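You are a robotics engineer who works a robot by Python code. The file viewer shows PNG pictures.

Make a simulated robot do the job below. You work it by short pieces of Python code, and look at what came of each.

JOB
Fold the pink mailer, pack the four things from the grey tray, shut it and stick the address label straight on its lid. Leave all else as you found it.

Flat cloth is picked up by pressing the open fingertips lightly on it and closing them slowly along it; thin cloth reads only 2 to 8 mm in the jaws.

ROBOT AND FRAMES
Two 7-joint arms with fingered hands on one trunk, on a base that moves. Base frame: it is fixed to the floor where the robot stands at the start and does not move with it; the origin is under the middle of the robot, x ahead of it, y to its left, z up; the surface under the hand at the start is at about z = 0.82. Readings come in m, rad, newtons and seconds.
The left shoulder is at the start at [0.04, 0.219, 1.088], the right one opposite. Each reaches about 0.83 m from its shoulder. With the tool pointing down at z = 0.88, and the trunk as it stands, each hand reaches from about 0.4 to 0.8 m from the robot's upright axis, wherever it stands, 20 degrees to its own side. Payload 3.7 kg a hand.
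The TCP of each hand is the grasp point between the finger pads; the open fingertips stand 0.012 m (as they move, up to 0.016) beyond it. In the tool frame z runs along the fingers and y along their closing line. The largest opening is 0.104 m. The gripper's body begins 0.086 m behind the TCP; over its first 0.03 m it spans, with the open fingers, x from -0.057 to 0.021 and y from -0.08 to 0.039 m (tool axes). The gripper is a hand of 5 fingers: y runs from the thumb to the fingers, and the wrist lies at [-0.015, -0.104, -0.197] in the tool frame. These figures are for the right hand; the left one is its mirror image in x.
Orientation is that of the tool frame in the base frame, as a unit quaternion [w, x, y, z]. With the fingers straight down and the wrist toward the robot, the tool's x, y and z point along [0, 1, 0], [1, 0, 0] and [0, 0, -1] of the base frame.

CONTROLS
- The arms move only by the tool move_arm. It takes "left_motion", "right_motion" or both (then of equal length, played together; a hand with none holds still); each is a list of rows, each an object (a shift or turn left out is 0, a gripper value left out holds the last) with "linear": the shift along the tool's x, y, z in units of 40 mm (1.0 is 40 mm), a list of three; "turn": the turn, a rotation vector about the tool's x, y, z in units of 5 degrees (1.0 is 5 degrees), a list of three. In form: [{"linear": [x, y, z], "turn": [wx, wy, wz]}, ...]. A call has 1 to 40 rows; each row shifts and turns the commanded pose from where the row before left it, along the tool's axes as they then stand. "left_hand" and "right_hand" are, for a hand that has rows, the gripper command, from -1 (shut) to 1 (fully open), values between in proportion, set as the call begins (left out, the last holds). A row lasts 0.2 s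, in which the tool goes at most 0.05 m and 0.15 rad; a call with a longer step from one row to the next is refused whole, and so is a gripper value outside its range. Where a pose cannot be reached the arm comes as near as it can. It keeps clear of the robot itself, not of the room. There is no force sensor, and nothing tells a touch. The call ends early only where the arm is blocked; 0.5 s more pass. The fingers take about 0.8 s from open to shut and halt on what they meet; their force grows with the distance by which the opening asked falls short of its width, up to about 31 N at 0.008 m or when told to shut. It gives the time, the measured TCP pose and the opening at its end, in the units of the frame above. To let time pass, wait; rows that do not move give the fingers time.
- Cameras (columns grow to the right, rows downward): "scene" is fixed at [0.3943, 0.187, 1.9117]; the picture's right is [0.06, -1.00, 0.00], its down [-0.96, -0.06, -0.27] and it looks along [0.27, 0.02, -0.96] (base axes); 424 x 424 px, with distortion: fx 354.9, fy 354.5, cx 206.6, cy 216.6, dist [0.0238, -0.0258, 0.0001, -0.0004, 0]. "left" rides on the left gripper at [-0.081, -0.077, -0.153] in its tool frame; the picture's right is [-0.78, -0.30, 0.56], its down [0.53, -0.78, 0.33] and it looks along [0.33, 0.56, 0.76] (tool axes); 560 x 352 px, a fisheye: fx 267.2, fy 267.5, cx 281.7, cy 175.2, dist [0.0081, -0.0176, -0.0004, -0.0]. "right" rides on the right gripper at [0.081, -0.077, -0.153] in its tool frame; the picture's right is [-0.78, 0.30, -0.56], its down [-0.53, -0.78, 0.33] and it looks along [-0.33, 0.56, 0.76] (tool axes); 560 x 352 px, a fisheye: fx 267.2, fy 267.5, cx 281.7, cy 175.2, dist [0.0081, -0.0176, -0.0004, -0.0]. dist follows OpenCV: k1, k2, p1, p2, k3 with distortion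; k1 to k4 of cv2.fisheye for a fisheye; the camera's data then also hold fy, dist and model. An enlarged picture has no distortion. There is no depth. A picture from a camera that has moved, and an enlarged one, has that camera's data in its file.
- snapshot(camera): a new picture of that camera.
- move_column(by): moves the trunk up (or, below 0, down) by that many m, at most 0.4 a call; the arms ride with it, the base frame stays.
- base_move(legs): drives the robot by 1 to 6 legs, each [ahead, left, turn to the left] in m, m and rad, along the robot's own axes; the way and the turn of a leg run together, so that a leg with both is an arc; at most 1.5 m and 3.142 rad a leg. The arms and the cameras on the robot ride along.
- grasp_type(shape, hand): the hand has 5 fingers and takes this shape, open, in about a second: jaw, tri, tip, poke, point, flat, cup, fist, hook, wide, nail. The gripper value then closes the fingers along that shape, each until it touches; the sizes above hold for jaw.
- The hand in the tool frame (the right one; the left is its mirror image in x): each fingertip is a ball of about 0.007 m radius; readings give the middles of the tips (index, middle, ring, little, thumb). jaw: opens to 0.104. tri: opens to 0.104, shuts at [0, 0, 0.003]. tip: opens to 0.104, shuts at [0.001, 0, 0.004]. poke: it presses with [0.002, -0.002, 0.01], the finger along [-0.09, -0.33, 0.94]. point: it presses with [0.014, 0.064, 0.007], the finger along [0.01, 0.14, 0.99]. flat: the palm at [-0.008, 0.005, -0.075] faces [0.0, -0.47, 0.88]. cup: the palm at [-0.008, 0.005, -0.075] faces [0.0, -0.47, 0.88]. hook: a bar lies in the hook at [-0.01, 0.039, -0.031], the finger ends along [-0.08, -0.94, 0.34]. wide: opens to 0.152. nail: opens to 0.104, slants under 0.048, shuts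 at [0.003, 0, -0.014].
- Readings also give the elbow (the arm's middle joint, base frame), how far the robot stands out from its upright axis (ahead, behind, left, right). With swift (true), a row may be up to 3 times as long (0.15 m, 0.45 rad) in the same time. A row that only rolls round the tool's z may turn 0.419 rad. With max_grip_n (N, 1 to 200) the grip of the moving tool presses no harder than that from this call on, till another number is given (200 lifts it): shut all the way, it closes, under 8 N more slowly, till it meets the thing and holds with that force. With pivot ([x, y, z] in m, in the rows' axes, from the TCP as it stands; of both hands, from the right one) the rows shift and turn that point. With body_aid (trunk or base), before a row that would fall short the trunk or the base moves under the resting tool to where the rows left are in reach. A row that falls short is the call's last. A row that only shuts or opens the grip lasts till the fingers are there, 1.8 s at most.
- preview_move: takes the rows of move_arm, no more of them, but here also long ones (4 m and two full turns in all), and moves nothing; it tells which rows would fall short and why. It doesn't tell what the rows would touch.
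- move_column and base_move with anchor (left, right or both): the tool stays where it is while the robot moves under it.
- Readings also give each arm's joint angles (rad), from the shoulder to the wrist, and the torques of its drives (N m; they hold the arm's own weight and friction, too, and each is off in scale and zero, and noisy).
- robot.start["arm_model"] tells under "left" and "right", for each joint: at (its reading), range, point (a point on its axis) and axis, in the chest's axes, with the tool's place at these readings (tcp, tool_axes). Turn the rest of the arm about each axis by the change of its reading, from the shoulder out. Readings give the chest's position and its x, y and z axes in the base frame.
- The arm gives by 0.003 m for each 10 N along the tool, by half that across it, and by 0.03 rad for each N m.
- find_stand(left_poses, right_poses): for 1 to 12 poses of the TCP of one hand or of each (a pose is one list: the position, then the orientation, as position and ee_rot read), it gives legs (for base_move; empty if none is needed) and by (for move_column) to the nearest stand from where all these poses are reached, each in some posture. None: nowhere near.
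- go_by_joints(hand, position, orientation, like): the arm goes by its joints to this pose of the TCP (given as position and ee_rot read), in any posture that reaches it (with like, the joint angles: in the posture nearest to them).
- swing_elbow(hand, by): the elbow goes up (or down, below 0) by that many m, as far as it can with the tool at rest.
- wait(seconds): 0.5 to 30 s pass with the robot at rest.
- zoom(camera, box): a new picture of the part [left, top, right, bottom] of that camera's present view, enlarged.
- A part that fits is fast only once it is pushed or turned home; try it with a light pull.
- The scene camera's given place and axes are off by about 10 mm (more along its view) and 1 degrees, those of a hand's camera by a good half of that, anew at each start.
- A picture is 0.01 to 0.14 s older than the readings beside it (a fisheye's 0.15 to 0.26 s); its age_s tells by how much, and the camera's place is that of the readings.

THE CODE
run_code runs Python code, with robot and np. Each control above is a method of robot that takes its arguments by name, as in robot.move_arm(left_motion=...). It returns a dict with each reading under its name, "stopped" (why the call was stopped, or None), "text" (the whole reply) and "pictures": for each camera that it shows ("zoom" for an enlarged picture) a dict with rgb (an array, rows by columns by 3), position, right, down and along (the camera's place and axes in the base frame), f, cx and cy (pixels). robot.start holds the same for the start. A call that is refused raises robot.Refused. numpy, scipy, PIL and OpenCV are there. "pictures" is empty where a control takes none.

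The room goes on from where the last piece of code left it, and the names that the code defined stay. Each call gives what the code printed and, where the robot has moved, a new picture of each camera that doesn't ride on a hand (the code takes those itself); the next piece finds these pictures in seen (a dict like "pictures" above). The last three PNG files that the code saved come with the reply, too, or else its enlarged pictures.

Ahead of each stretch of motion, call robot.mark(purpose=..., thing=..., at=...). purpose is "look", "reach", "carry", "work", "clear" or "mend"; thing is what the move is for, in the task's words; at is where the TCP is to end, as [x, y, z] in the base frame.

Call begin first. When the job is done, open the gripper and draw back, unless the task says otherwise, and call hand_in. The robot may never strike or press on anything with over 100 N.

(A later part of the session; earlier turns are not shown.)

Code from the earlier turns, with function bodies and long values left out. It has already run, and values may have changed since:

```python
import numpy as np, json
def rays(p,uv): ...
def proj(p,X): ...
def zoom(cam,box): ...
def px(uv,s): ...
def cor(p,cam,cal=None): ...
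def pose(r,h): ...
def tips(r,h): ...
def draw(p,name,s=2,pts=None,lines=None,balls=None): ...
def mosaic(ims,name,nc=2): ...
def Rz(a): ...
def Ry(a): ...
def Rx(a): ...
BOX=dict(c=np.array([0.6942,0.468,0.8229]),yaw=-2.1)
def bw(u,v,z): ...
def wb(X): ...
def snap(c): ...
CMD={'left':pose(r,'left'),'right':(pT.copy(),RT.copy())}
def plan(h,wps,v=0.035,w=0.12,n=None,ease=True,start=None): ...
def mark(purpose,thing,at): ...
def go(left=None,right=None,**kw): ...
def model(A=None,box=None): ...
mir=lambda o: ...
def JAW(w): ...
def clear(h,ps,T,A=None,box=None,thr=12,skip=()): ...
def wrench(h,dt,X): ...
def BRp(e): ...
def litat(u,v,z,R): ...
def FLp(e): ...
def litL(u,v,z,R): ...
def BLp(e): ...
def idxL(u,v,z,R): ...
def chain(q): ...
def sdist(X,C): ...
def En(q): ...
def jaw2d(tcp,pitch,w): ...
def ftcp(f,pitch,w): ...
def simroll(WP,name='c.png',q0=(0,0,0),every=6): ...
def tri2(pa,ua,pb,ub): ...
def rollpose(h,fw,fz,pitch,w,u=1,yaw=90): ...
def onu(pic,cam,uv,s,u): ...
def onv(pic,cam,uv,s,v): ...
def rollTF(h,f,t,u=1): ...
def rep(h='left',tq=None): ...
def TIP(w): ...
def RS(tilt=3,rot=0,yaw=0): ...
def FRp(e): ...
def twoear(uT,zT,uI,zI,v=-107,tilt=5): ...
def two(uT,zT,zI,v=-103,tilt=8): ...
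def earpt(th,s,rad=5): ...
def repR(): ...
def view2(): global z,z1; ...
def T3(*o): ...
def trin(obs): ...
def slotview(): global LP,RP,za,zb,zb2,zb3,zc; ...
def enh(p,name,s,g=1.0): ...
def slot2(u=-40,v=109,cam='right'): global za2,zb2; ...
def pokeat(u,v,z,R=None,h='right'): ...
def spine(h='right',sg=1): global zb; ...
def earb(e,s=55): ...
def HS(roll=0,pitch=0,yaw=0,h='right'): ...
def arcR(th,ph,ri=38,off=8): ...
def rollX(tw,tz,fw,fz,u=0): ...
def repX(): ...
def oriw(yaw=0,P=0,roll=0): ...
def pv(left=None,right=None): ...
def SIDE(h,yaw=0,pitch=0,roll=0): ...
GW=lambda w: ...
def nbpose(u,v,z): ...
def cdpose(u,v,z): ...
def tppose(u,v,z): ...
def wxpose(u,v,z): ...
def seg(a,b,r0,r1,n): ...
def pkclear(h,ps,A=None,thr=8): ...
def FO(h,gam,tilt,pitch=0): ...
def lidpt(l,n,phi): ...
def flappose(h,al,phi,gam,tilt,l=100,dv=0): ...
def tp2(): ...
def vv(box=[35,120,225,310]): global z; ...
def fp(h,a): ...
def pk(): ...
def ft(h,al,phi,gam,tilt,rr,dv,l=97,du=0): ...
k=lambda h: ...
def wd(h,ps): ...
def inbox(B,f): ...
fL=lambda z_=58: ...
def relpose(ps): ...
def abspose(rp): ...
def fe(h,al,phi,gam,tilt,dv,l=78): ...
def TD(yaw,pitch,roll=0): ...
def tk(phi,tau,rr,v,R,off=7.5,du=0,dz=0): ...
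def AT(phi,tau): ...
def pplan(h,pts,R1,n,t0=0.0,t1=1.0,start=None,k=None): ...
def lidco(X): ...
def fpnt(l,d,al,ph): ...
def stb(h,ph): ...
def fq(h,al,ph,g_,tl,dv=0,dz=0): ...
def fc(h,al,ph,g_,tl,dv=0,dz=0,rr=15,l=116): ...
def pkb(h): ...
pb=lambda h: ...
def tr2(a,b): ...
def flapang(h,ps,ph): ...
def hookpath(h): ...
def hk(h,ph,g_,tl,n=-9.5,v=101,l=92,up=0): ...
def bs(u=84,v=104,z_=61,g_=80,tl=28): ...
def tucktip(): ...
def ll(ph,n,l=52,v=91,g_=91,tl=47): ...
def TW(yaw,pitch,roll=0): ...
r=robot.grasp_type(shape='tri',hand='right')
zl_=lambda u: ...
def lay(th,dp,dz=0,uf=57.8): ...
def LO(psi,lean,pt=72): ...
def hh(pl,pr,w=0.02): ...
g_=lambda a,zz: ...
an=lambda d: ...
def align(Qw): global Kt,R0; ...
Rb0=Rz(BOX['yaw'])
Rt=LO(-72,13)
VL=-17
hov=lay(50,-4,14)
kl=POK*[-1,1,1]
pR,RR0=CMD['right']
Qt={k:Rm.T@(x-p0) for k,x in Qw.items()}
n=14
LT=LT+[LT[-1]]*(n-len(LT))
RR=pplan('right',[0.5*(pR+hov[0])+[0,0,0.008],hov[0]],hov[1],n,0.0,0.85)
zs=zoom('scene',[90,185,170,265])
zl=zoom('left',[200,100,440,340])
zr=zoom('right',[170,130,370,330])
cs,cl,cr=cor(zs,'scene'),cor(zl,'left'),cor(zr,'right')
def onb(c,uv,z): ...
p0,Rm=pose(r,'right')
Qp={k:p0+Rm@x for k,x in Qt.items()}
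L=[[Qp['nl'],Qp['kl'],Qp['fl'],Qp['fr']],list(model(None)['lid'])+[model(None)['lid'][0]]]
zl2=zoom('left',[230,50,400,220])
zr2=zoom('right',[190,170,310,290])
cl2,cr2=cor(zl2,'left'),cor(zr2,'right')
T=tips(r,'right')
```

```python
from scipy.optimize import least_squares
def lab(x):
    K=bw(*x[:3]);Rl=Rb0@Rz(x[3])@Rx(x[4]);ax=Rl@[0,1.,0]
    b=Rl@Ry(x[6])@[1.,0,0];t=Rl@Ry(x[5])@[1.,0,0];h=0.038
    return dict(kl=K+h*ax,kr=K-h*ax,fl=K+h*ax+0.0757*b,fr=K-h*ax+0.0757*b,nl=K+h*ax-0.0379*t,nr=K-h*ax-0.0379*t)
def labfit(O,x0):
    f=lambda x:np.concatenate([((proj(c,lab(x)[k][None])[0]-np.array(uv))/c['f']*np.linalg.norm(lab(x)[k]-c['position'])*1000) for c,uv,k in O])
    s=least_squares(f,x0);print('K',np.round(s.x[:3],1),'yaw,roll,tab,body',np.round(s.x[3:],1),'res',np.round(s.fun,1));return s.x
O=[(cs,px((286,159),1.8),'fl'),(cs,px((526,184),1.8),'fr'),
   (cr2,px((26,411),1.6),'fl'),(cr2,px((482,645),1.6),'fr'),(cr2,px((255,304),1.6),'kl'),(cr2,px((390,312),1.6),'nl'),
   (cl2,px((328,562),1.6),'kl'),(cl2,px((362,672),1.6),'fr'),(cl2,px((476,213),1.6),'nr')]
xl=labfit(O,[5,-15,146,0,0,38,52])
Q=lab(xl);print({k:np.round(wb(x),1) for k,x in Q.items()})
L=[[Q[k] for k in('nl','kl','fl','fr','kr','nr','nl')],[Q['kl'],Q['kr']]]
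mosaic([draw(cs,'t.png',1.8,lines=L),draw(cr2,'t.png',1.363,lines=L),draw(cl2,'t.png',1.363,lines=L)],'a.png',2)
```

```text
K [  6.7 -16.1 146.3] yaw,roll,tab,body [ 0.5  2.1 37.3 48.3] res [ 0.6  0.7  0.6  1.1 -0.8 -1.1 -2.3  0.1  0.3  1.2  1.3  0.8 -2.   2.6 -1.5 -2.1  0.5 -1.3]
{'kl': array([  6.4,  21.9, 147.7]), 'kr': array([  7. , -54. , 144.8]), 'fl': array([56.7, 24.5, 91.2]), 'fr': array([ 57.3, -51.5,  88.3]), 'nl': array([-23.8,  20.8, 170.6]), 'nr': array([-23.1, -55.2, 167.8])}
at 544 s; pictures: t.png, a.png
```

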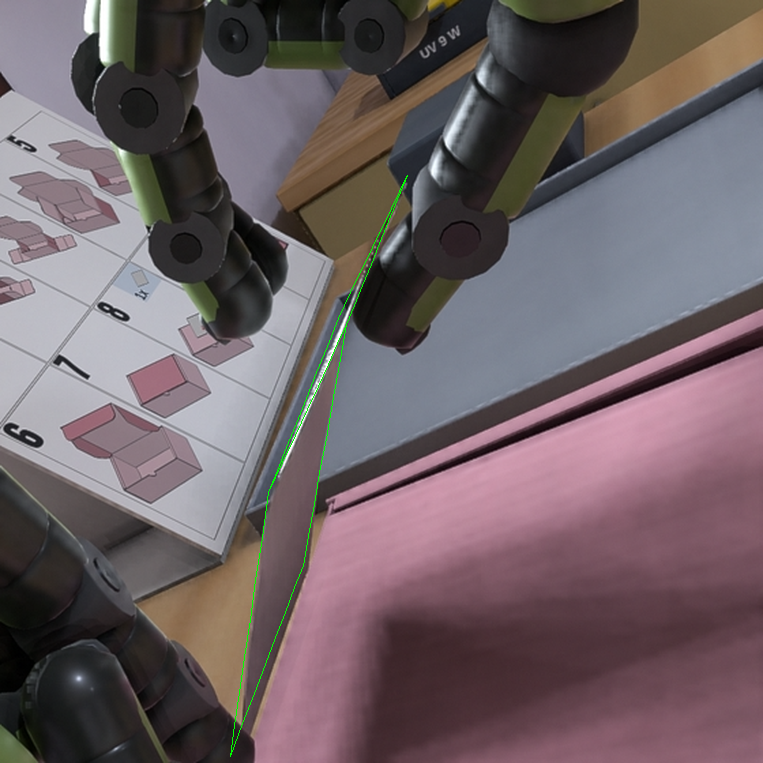

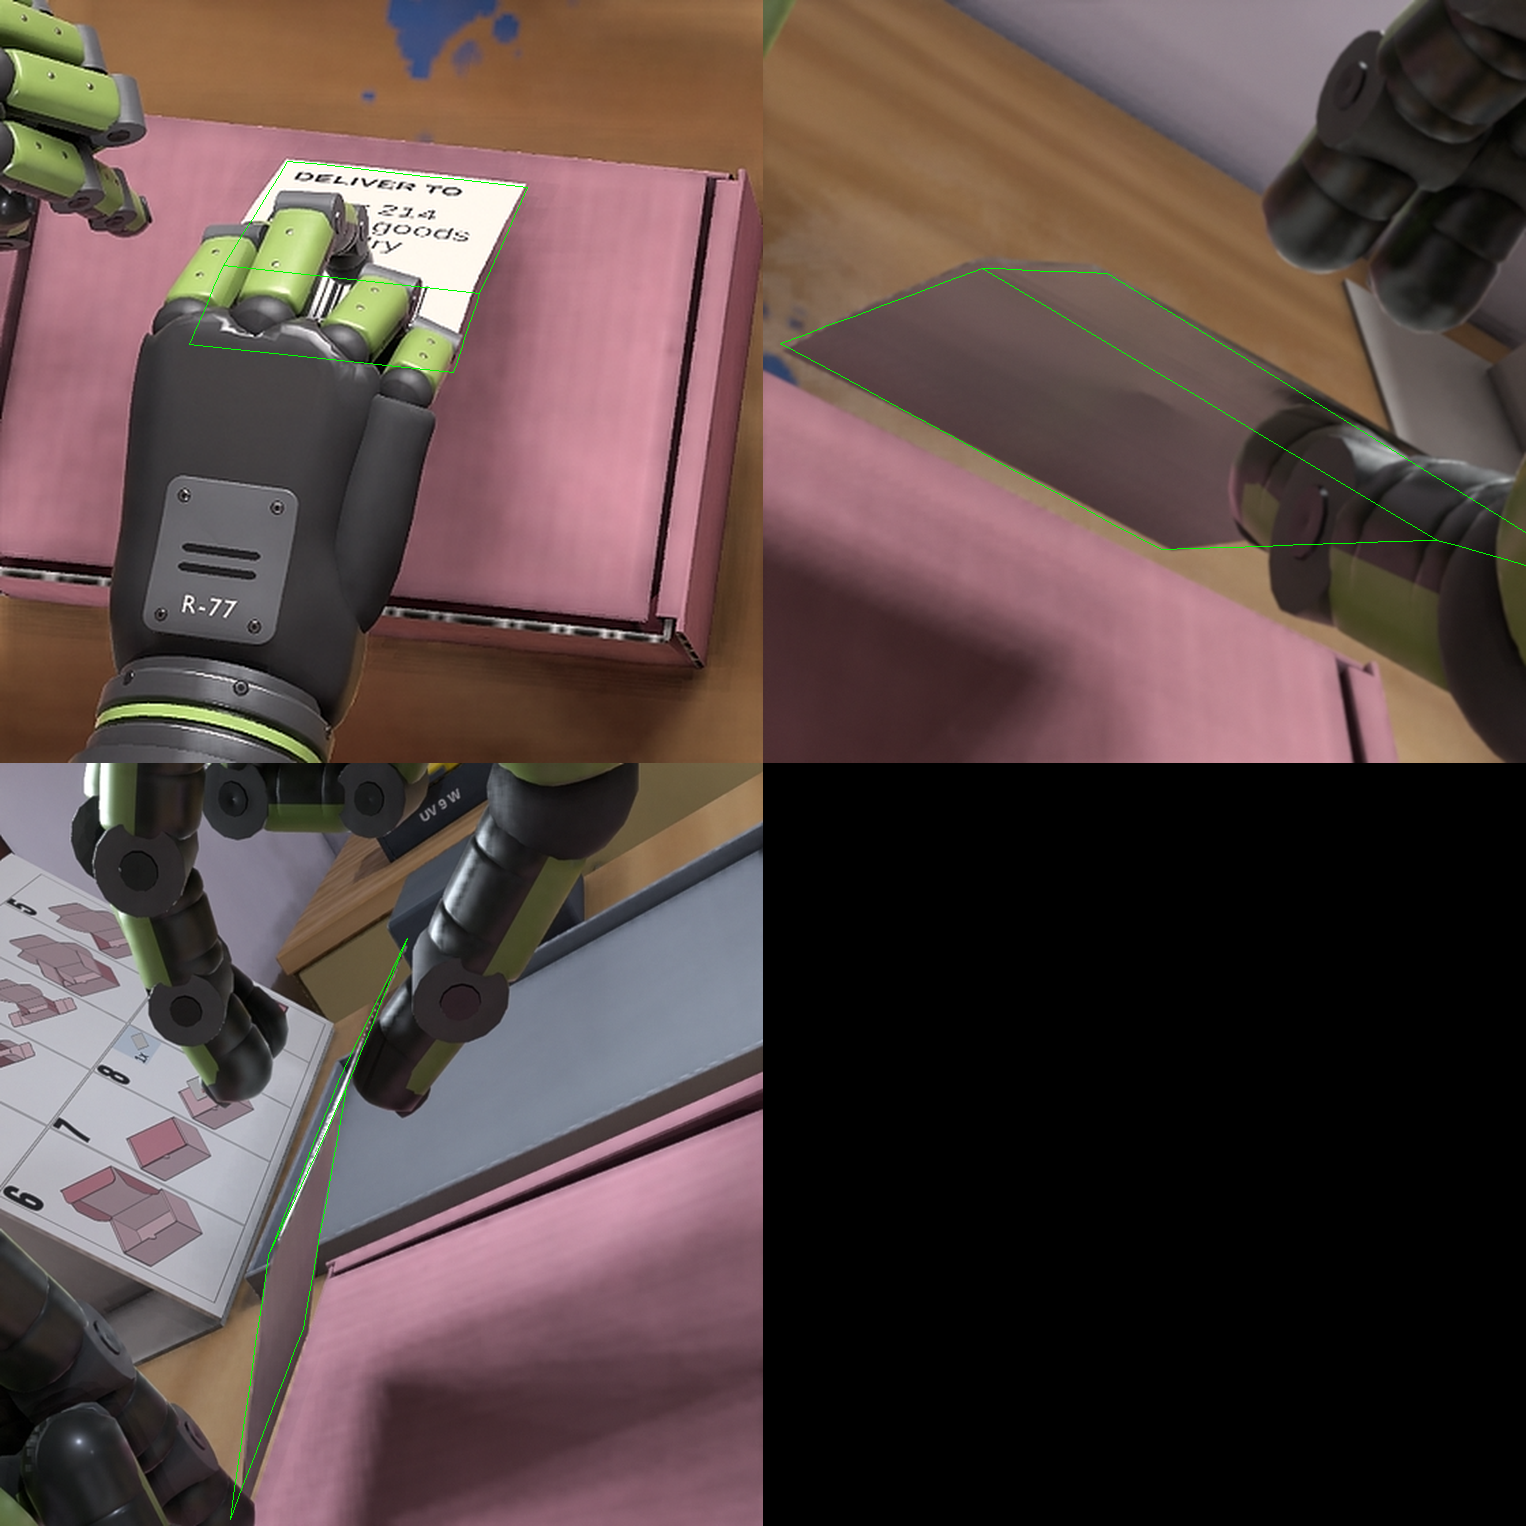

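```python
xl2=xl.copy();xl2[4]=1.4;xl2[3]=0.4
Q=lab(xl2);Qw={k:Q[k] for k in('fl','fr','nl','kl')}
align(Qw)
for a_ in((49,0,6),(49,0,0),(25,2,0),(0,4,0.3)):
    ps=lay(*a_);th=ps[0]+ps[1]@np.array(r['right_fingertips'][4])
    print(a_,np.round(wb(ps[0]),1),'thumb',np.round(wb(th),1),clear('right',ps,JAW(0.0146),thr=15))
end=lay(0,4,0.3)
for psi,lean in((-72,13),(-72,20),(-85,13),(-85,22),(-95,20),(-100,25),(-110,25)):
    for u in (4,8,14):
        ps=pokeat(u,VL,73,LO(psi,lean),'left');print(psi,lean,u,hh(ps,end,0.0146),pkclear('left',ps,thr=10),wd('left',ps))
```

```text
skew -0.0 correction [-1.4 -0.  -0.4] K [  6.7 -15.9 146.3] body len 75.7
(49, 0, 6) [-10.1 -14.9 157.7] thumb [-19.7 -15.3 146.6] 
(49, 0, 0) [-10.1 -14.9 151.7] thumb [-19.7 -15.3 140.6] 
(25, 2, 0) [-28.2 -14.9 126.6] thumb [-38.2 -15.3 115.8] 
(0, 4, 0.3) [-34.4 -14.9  95.3] thumb [-44.8 -15.3  84.8] lid/thT:7 F/th:12 tuck/th:13
-72 13 4 (4, 'idx', 'idx') lid/idxT:-5 lid/idx:9 lid/th:10 0.419
-72 13 8 (8, 'idx', 'idx') lid/idxT:-5 lid/idx:9 lid/th:9 0.423
-72 13 14 (13, 'idx', 'mid') lid/idxT:-5 lid/idx:9 lid/th:9 0.429
-72 20 4 (4, 'idx', 'idx') lid/idxT:-5 lid/th:6 lid/idx:9 0.424
-72 20 8 (8, 'idx', 'idx') lid/idxT:-5 lid/th:6 lid/idx:9 0.428
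-72 20 14 (14, 'idx', 'idx') lid/idxT:-5 lid/th:5 lid/idx:9 0.434
-85 13 4 (3, 'idx', 'idx') lid/idxT:-5 lid/idx:9 lid/th:9 0.455
-85 13 8 (7, 'idx', 'idx') lid/idxT:-5 lid/idx:9 lid/th:9 0.459
-85 13 14 (13, 'idx', 'mid') lid/idxT:-5 lid/idx:9 lid/th:9 0.465
-85 22 4 (4, 'idx', 'idx') lid/idxT:-5 lid/th:4 lid/idx:9 0.462
-85 22 8 (8, 'idx', 'idx') lid/idxT:-5 lid/th:4 lid/idx:9 0.466
-85 22 14 (14, 'idx', 'idx') lid/idxT:-5 lid/th:4 lid/idx:8 0.472
-95 20 4 (3, 'idx', 'idx') lid/idxT:-5 lid/th:5 lid/idx:9 0.487
-95 20 8 (7, 'idx', 'idx') lid/idxT:-5 lid/th:5 lid/idx:9 0.491
-95 20 14 (13, 'idx', 'idx') lid/idxT:-5 lid/th:5 lid/idx:9 0.497
-100 25 4 (5, 'idx', 'idx') lid/idxT:-5 lid/th:1 lid/idx:8 0.505
-100 25 8 (8, 'idx', 'idx') lid/idxT:-5 lid/th:0 lid/idx:8 0.508
-100 25 14 (14, 'idx', 'idx') lid/idxT:-5 lid/th:0 lid/idx:8 0.514
-110 25 4 (4, 'idx', 'idx') lid/idxT:-5 lid/th:2 lid/idx:8 0.529
-110 25 8 (8, 'idx', 'idx') lid/idxT:-5 lid/th:2 lid/idx:8 0.533
-110 25 14 (14, 'idx', 'idx') lid/idxT:-5 lid/th:1 lid/idx:8 0.539
at 544 s; pictures: none, as the robot has not moved
```

```python
W=[lay(49,0,0),lay(37,0.5),lay(25,1),lay(12,1.5),lay(0,2,0.3)]
n=14
RR=plan('right',W,n=n)
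LT=[CMD['left']]*6+pplan('left',[bw(19,30,116),bw(12,VL+8,98)],Rt,8,k=kl)
print([hh(a,b,0.0146)[0] for a,b in zip(LT,RR)])
mark('carry','address label',RR[-1][0])
go(LT,RR)
pk()
tq0=np.array(r['left_joint torques']) if 'left_joint torques' in r else None
print([k for k in r.keys()])
zs=zoom('scene',[90,185,170,265]);zl=zoom('left',[230,120,430,320]);zr=zoom('right',[170,130,370,330])
draw(zs,'a.png',s=1.8);draw(zl,'b.png',s=1.5);draw(zr,'c.png',s=1.5)
```

```text
[59, 58, 58, 58, 59, 61, 57, 49, 41, 35, 28, 22, 18, 16]
t 547.8
left box [14.4 -4.5 97.8] err mm [-0.2  2.1 -2.6] deg [-0.1 -0.2  0.2] w 0.0 q [ 1.89  0.75 -2.17  1.74  0.14  0.39  1.52] tq [16.32, -1.17, 5.11, -0.56, 0.35, 0.26, -0.06]
right box [-36.4 -15.2  96.4] err mm [-1.1 -0.4  1.7] deg [0.1 0.  0.5] w 0.014 q [ 0.7   0.04 -1.19  2.15 -0.6  -1.86  0.94] tq [10.6, -2.29, 3.75, 3.3, -1.02, 0.43, 0.08]
left cmd [12. -9. 98.] meas [11.8 -6.9 95.4] tip [12.7 -6.7 95.5]
right cmd [-33.3 -12.   92.2] meas [-34.5 -12.4  93.9] tip [-22.5  -6.8 100.8]
['stopped', 'text', 'time_s', 'left_position', 'left_ee_rot', 'left_grip_width', 'left_shape', 'left_fingertips', 'left_joint angles', 'left_joint torques', 'left_elbow', 'right_position', 'right_ee_rot', 'right_grip_width', 'right_shape', 'right_fingertips', 'right_joint angles', 'right_joint torques', 'right_elbow', "left joints allow a turn about the tool's z of", "right joints allow a turn about the tool's z of", 'trunk travel left (down, up)', 'robot x, y, heading', 'stands out', 'chest position', 'chest axes', 'pictures']
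at 548 s; pictures: scene, a.png, b.png, c.png
```

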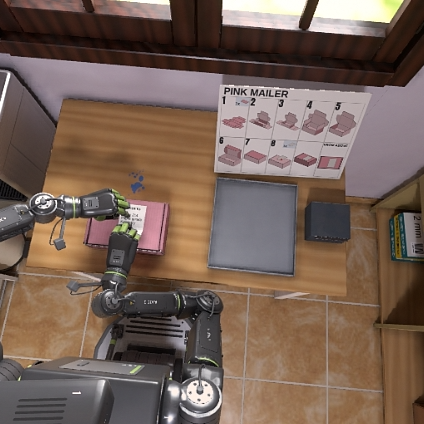

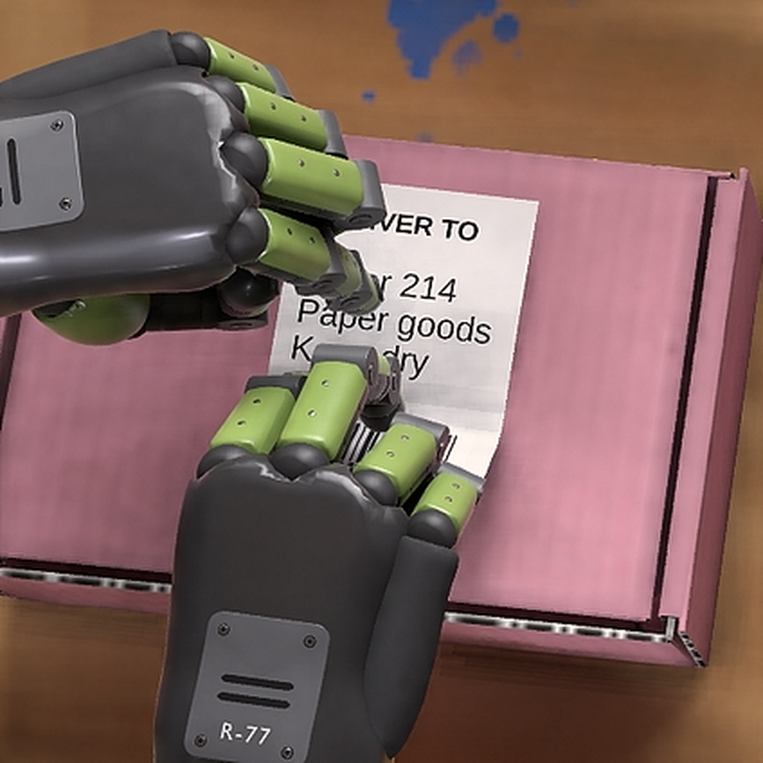

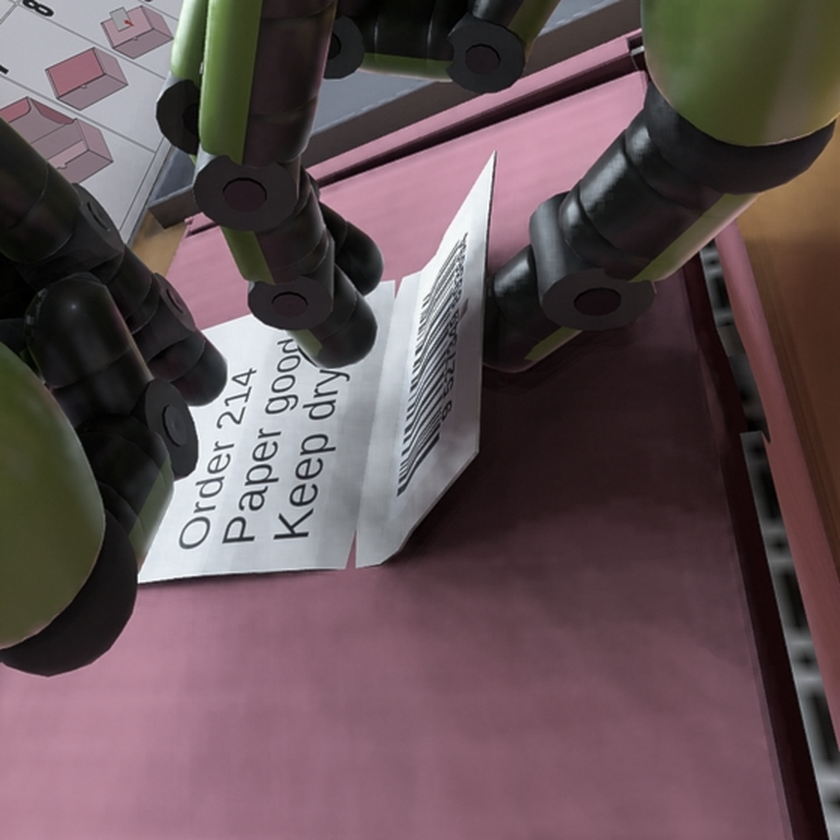

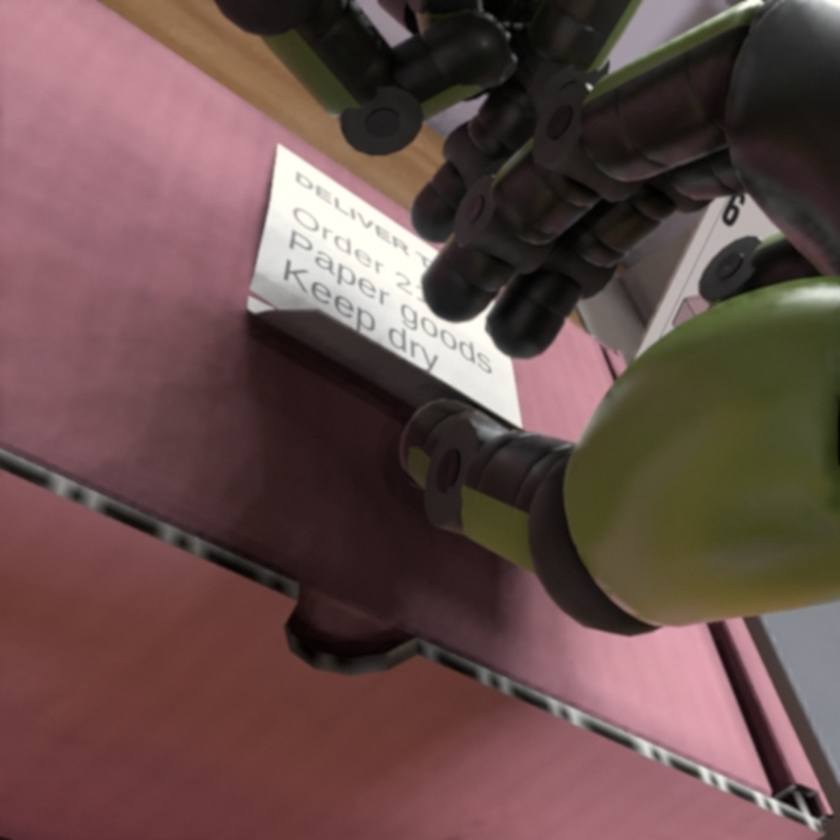

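```python
cs,cl,cr=cor(zs,'scene'),cor(zl,'left'),cor(zr,'right')
print('fr',onb(cs,px((538,201),1.8),72.9),'kr',onb(cs,px((503,418),1.8),70.3),'far edge',onb(cs,px((386,184),1.8),72.9),'fl',onb(cr,px((278,144),1.5),72.9),'kl',onb(cl,px((350,568),1.5),70.3),onb(cl,px((397,282),1.5),70.3))
tq0=np.array(r['left_joint torques']);tr0=np.array(r['right_joint torques'])
P=[pokeat(9,VL-1,86,Rt,'left'),pokeat(8,VL-2,80,Rt,'left'),pokeat(8,VL-2,76,Rt,'left'),pokeat(8,VL-2,73,Rt,'left'),pokeat(8,VL-2,71,Rt,'left')]
print([hh(p_,CMD['right'],0.014) for p_ in P])
mark('work','address label',P[-1][0])
go(P,None)
pk()
print(wrench('left',np.array(r['left_joint torques'])-tq0,tips(r,'left')[0]))
zs=zoom('scene',[90,185,170,265]);zl=zoom('left',[230,120,430,320]);zr=zoom('right',[170,130,370,330])
draw(zs,'a.png',s=1.8);draw(zl,'b.png',s=1.5);draw(zr,'c.png',s=1.5)
```

```text
fr [ 57.6 -52.3  72.9] kr [-13.7 -51.7  70.3] far edge [57.9 -3.  72.9] fl [62.6 20.1 72.9] kl [-12.7  26.   70.3] [-13.  -47.6  70.3]
[(10, 'idx', 'mid'), (8, 'idx', 'mid'), (9, 'idx', 'mid'), (9, 'idx', 'mid'), (8, 'idx', 'mid')]
t 549.3
left box [ 10.9 -14.   77.5] err mm [0.3 2.6 4.1] deg [-0.5 -0.4  0.1] w 0.0 q [ 1.81  0.74 -2.13  1.74  0.14  0.35  1.46] tq [10.17, -1.46, 2.16, -0.77, -0.41, -0.55, -0.32]
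right box [-36.8 -15.4  96.4] err mm [-1.5 -0.6  1.7] deg [ 0.1 -0.1  0.5] w 0.0142 q [ 0.7   0.05 -1.19  2.15 -0.6  -1.86  0.95] tq [10.29, -3.06, 3.36, 3.47, -1.04, 0.55, 0.15]
left cmd [  8. -19.  71.] meas [  8.3 -16.5  75.1] tip [  9.3 -18.   76.5]
right cmd [-33.3 -12.   92.2] meas [-34.9 -12.6  93.9] tip [-22.9  -7.  100.9]
[  1.93  -2.18 -13.63  -1.18  -0.53   0.17]
at 549 s; pictures: scene, a.png, b.png, c.png
```

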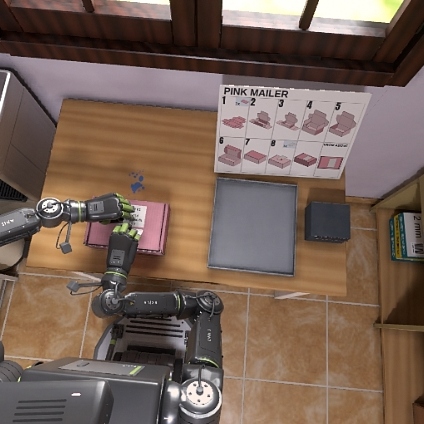

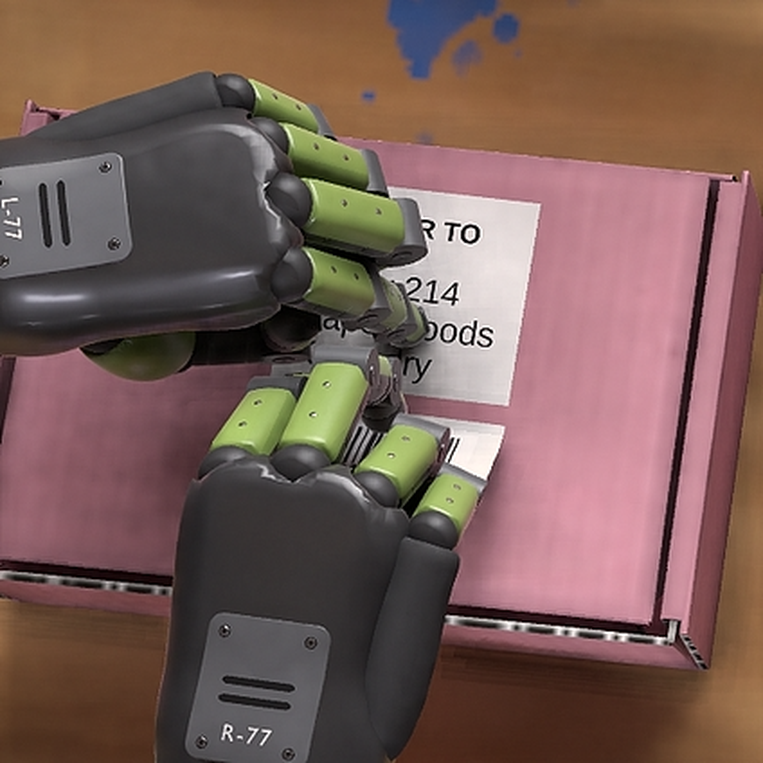

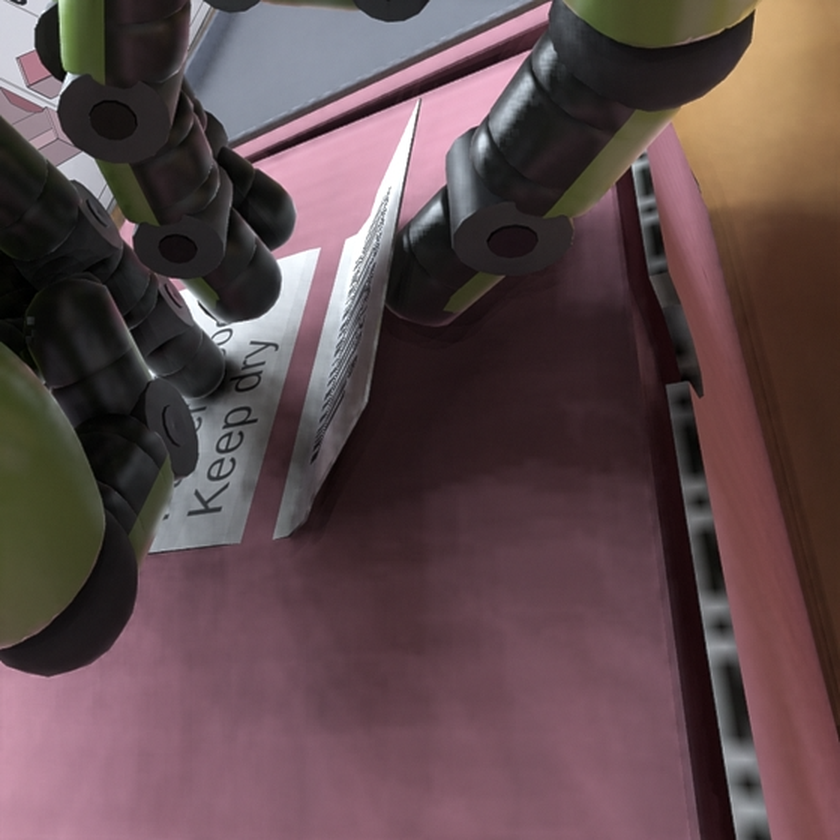

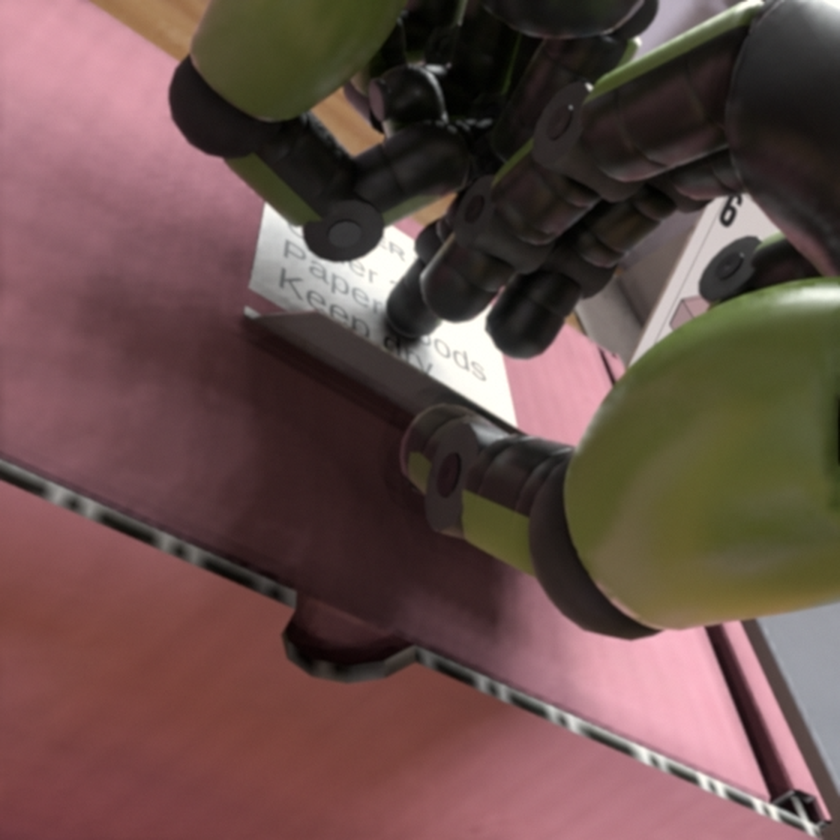

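```python
pR,RR0=CMD['right']
RR=[(pR+Rb0@np.array([-du,0,-dz])/1000,RR0) for du,dz in((0,0),(2,0.5),(5,1),(8,1.6),(11,2.2),(14,2.5))]
LT=[pokeat(8,VL-2,69.5,Rt,'left')]*len(RR)
tr0=np.array(r['right_joint torques'])
mark('work','address label',RR[-1][0])
go(LT,RR)
pk()
print('L',wrench('left',np.array(r['left_joint torques'])-tq0,tips(r,'left')[0]),'R',wrench('right',np.array(r['right_joint torques'])-tr0,tips(r,'right')[4]))
print(np.round([wb(x) for x in tips(r,'right')],1))
zs=zoom('scene',[90,185,170,265]);zl=zoom('left',[230,120,430,320]);zr=zoom('right',[170,130,370,330])
draw(zs,'a.png',s=1.8);draw(zl,'b.png',s=1.5);draw(zr,'c.png',s=1.5)
```

```text
t 550.9
left box [ 11.8 -17.3  78.6] err mm [ 1.3 -0.7  6.7] deg [-0.5 -0.4  0.1] w 0.0 q [ 1.8   0.74 -2.13  1.74  0.14  0.35  1.46] tq [9.98, -1.29, 1.43, -0.11, -0.4, -0.19, -0.29]
right box [-51.6 -14.3  93.2] err mm [-2.3  0.6  1. ] deg [ 0.1 -0.1  0.5] w 0.0152 q [ 0.68  0.04 -1.22  2.17 -0.63 -1.89  0.94] tq [10.12, -3.78, 3.49, 3.12, -0.87, 0.61, 0.17]
left cmd [  8.  -19.   69.5] meas [  9.3 -19.7  76.2] tip [  9.8 -18.9  76.4]
right cmd [-47.3 -12.   89.7] meas [-49.7 -11.4  90.7] tip [-37.6  -5.9  97.7]
L [ -0.53  -0.66 -13.61  -1.28  -0.6    0.24] R [ 0.9   2.84  0.67 -0.22  0.35 -0.41]
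[[-37.6  -5.9  97.7]
 [-37.9 -23.   98.9]
 [-92.8 -36.2 133.9]
 [-98.1 -47.8 137.8]
 [-62.5 -14.3  81.6]]
at 551 s; pictures: scene, a.png, b.png, c.png
```

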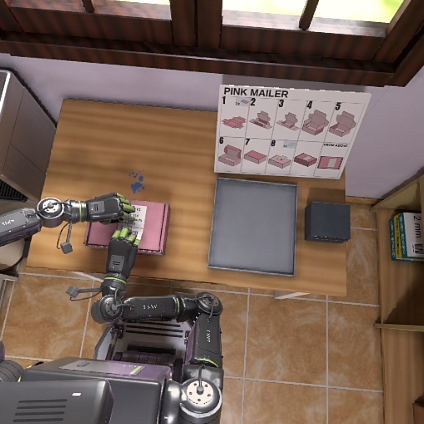

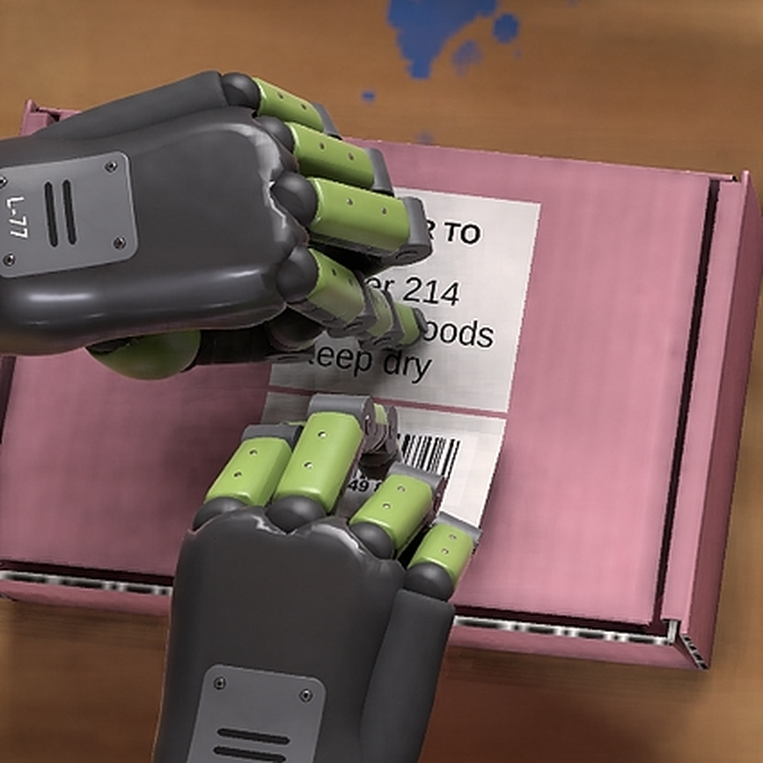

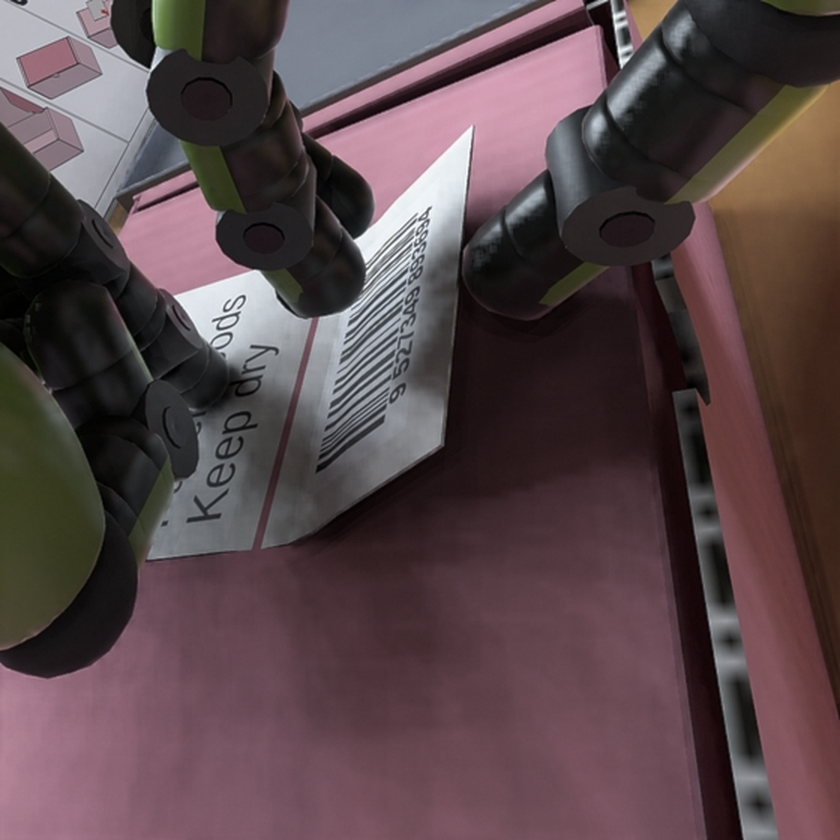

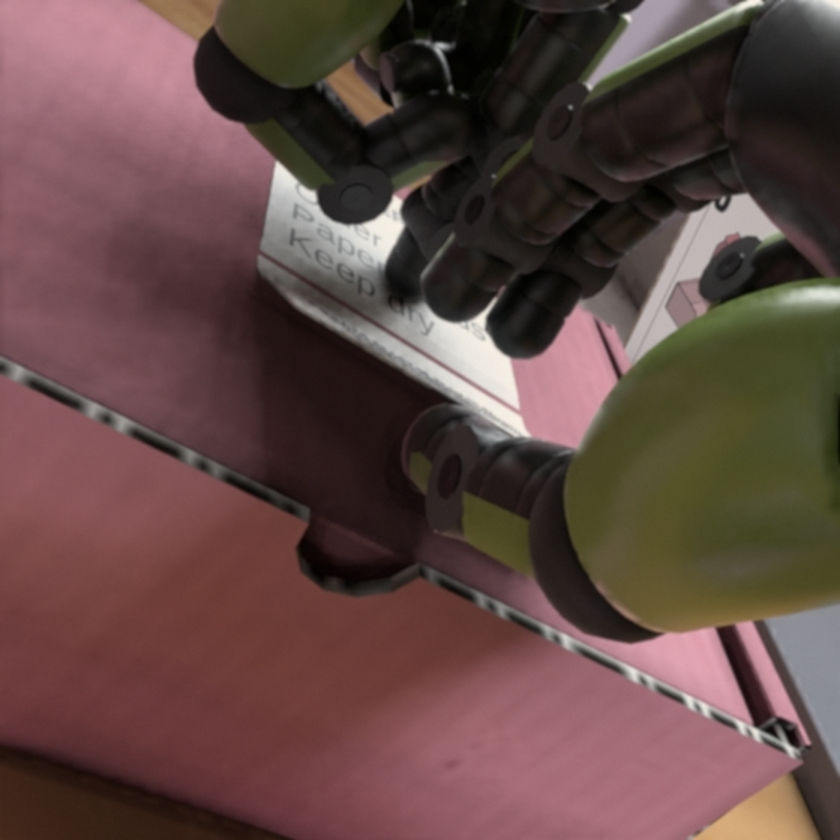

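```python
pR,RR0=CMD['right']
RR=[(pR+Rb0@np.array([-du,0,dz])/1000,RR0) for du,dz in((4,0),(10,0.3),(18,1.5),(26,4),(32,7))]
mark('clear','address label',RR[-1][0])
go(None,RR)
pk()
print(np.round([wb(x) for x in tips(r,'right')],1))
zs=zoom('scene',[90,185,170,265]);zl=zoom('left',[230,120,430,320]);zr=zoom('right',[170,130,370,330])
draw(zs,'a.png',s=1.8);draw(zl,'b.png',s=1.5);draw(zr,'c.png',s=1.5)
```

```text
t 553.1
left box [ 10.3 -15.9  79.1] err mm [-0.3  0.7  7.2] deg [-0.4 -0.5  0.1] w 0.0 q [ 1.8   0.74 -2.13  1.74  0.14  0.35  1.46] tq [9.63, -1.54, 1.54, 0.13, -0.34, -0.27, -0.33]
right box [-81.9 -15.8  98.4] err mm [-0.6 -1.  -0.8] deg [ 0.1 -0.2  0.6] w 0.0144 q [ 0.58 -0.02 -1.23  2.24 -0.76 -1.92  0.83] tq [8.71, -3.4, 2.55, 3.14, -0.86, 0.74, 0.2]
left cmd [  8.  -19.   69.5] meas [  7.7 -18.3  76.7] tip [  9.1 -18.9  77.3]
right cmd [-79.3 -12.   96.7] meas [-79.9 -13.   95.9] tip [-67.9  -7.4 102.9]
[[ -67.9   -7.4  102.9]
 [ -68.2  -24.5  104.1]
 [-123.1  -37.9  139. ]
 [-128.4  -49.5  142.9]
 [ -92.7  -15.9   86.8]]
at 553 s; pictures: scene, a.png, b.png, c.png
```

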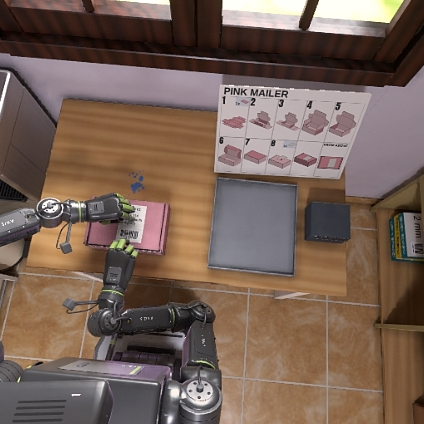

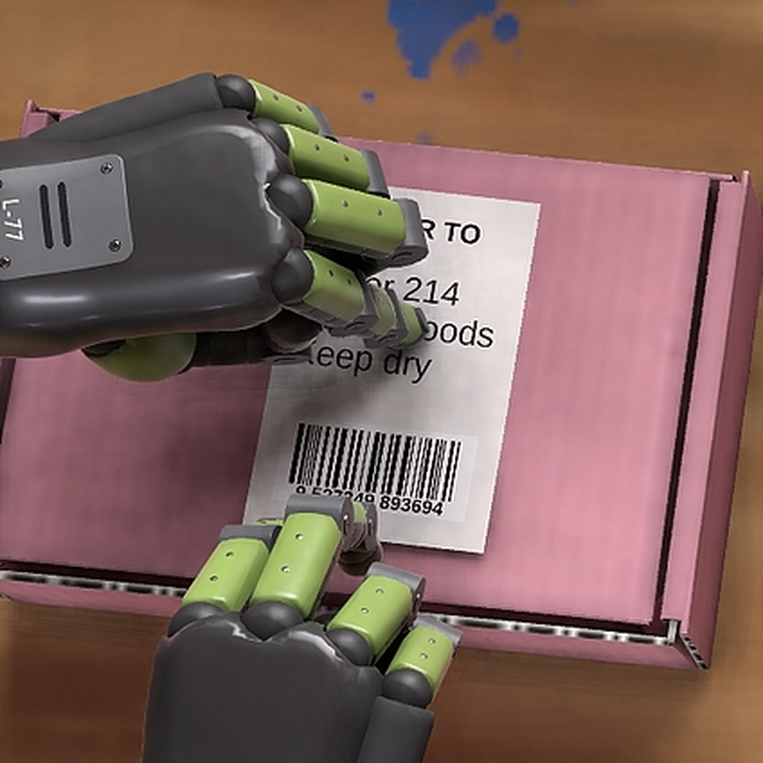

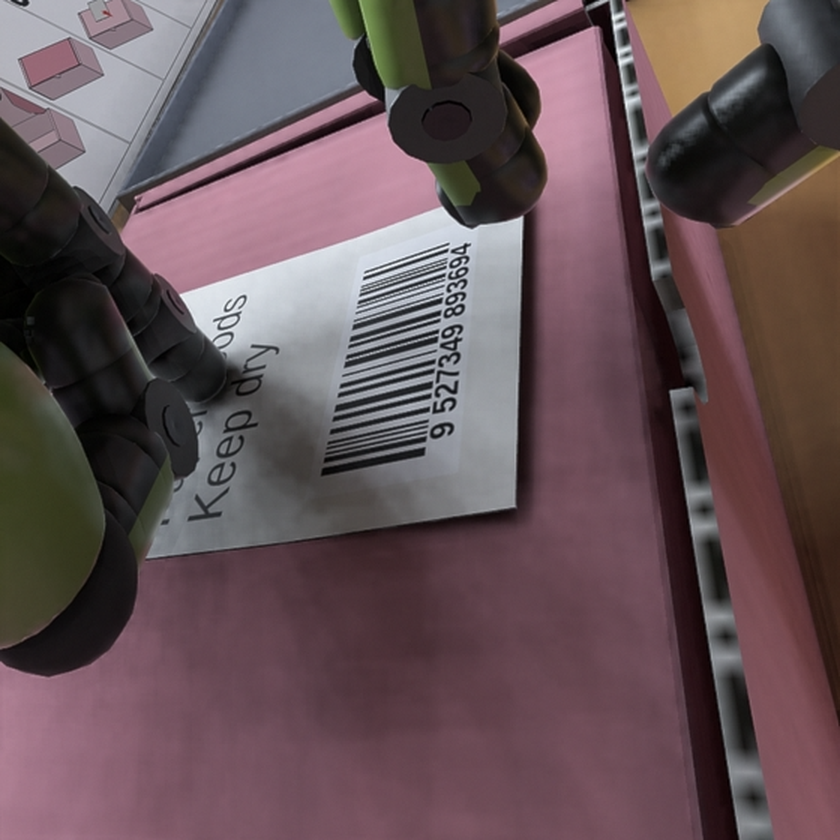

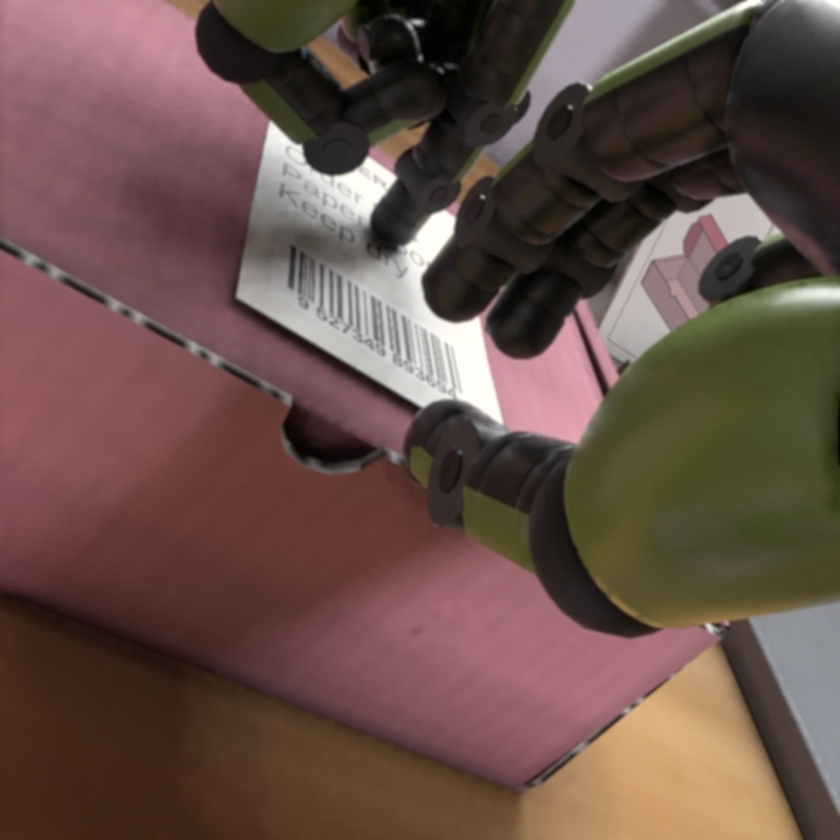

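```python
cs,cl,cr=cor(zs,'scene'),cor(zl,'left'),cor(zr,'right')
print('nl',trin([(cl,px((516,507),1.5)),(cr,px((236,297),1.5))]),'nr',trin([(cs,px((484,553),1.8)),(cl,px((523,208),1.5))]))
pR,RR0=CMD['right']
Rend=Rb0@Ry(-6)@Rb0.T@RR0
n=12
RR=pplan('right',[bw(-84,-45,128),bw(-60,-120,160),bw(-25,-200,175)],Rend,n)
LT=[CMD['left']]*2+pplan('left',[bw(7,VL-2,86),bw(-14,VL-2,93),bw(-36,VL-2,87),bw(-38,VL-2,79)],Rt,7,k=kl)+[pokeat(-38,VL-2,z,Rt,'left') for z in(75,72,70)]
for l_,r_ in zip(LT,RR): print(hh(l_,r_,0.06),wd('right',r_),wd('left',l_),clear('right',r_,JAW(0.104),thr=15),pkclear('left',l_,thr=6))
print(pv(LT,RR))
```

```text
nl (array([-56.7,  24.1,  70.4]), [0.9, 0.9]) nr (array([-54.9, -50.8,  62.8]), [0.9, 0.9])
(41, 'idx', 'idxT') 0.298 0.424  lid/idxT:-7 lid/idx:6 lid/th:6
(44, 'idx', 'idxT') 0.285 0.424  lid/idxT:-7 lid/idx:6 lid/th:6
(51, 'idx', 'idxT') 0.269 0.422  lid/idxT:-1
(59, 'idx', 'idxT') 0.256 0.42  
(64, 'idx', 'idxT') 0.243 0.409  
(76, 'idx', 'idxT') 0.233 0.396  
(91, 'mid', 'idxT') 0.224 0.384  
(111, 'mid', 'idxT') 0.217 0.377  
(132, 'mid', 'thT') 0.212 0.377  lid/idxT:3
(147, 'mid', 'th') 0.21 0.377  lid/idxT:-1
(160, 'mid', 'th') 0.209 0.378  lid/idxT:-4
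(166, 'idx', 'cam') 0.21 0.378  lid/idxT:-6
right hand would fall short: row 7, 8, 9, 10, 11 (row 7: joint 4 at its end (1 is at the shoulder); short by 0.011 m and 0.0 rad; the last pose is in reach with the trunk moved by 0.1 m; with body_aid the robot looks for a place from which the rows are in reach)
at 553 s; pictures: scene
```

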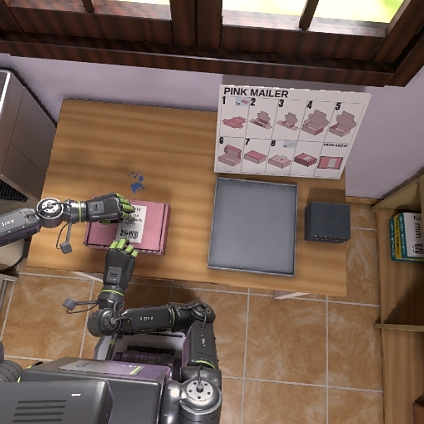

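```python
Rend=Rb0@Ry(6)@Rb0.T@RR0
RR=pplan('right',[bw(-78,-50,126),bw(-40,-125,150),bw(10,-205,165)],Rend,n)
for l_,r_ in zip(LT,RR): print(hh(l_,r_,0.104),wd('right',r_),clear('right',r_,JAW(0.104),thr=25))
print(pv(LT,RR))
```

```text
(21, 'idx', 'idxT') 0.298 
(26, 'idx', 'idxT') 0.285 
(37, 'idx', 'idxT') 0.27 
(49, 'idx', 'idxT') 0.258 
(62, 'mid', 'idxT') 0.251 
(76, 'mid', 'idxT') 0.246 
(98, 'mid', 'idxT') 0.244 
(121, 'idx', 'th') 0.243 
(132, 'idx', 'th') 0.245 
(138, 'idx', 'cam') 0.25 
(143, 'idx', 'cam') 0.255 
(146, 'idx', 'cam') 0.259 
every row is in reach
at 553 s; pictures: scene
```

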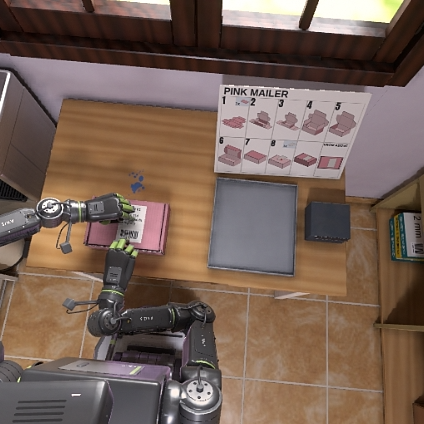

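```python
mark('work','address label',LT[-1][0])
go(LT,RR,rg=1.0)
pk()
print('L',wrench('left',np.array(r['left_joint torques'])-tq0,tips(r,'left')[0]))
zs=zoom('scene',[90,185,170,265]);zl=zoom('left',[200,120,430,350]);zr=snap('right')
draw(zs,'a.png',s=1.8);draw(zl,'b.png',s=1.5);draw(zr,'c.png',s=1.8)
```

```text
t 556.4
left box [-35.4 -15.1  76.6] err mm [-0.   1.5  4.2] deg [-0.4 -0.4  0.1] w 0.0 q [ 1.83  0.83 -2.15  1.94  0.12  0.23  1.45] tq [9.99, -1.34, 2.37, -0.12, -0.14, -0.16, -0.22]
right box [  11.5 -205.5  166.1] err mm [ 1.5 -0.5  1.1] deg [ 0.1 -0.5  0.3] w 0.1025 q [ 0.61  0.27 -0.4   2.4  -0.07 -1.77  0.45] tq [10.8, 1.06, 2.14, 2.28, -0.58, 0.93, 0.17]
left cmd [-38. -19.  70.] meas [-38.  -17.5  74.2] tip [-37.5 -16.3  74.6]
right cmd [  11.7 -202.2  162.3] meas [  13.2 -202.7  163.5] tip [  60.9 -197.1  193.7]
L [ -1.06  -2.15 -15.23  -2.26  -1.02   0.51]
at 556 s; pictures: scene, a.png, b.png, c.png
```

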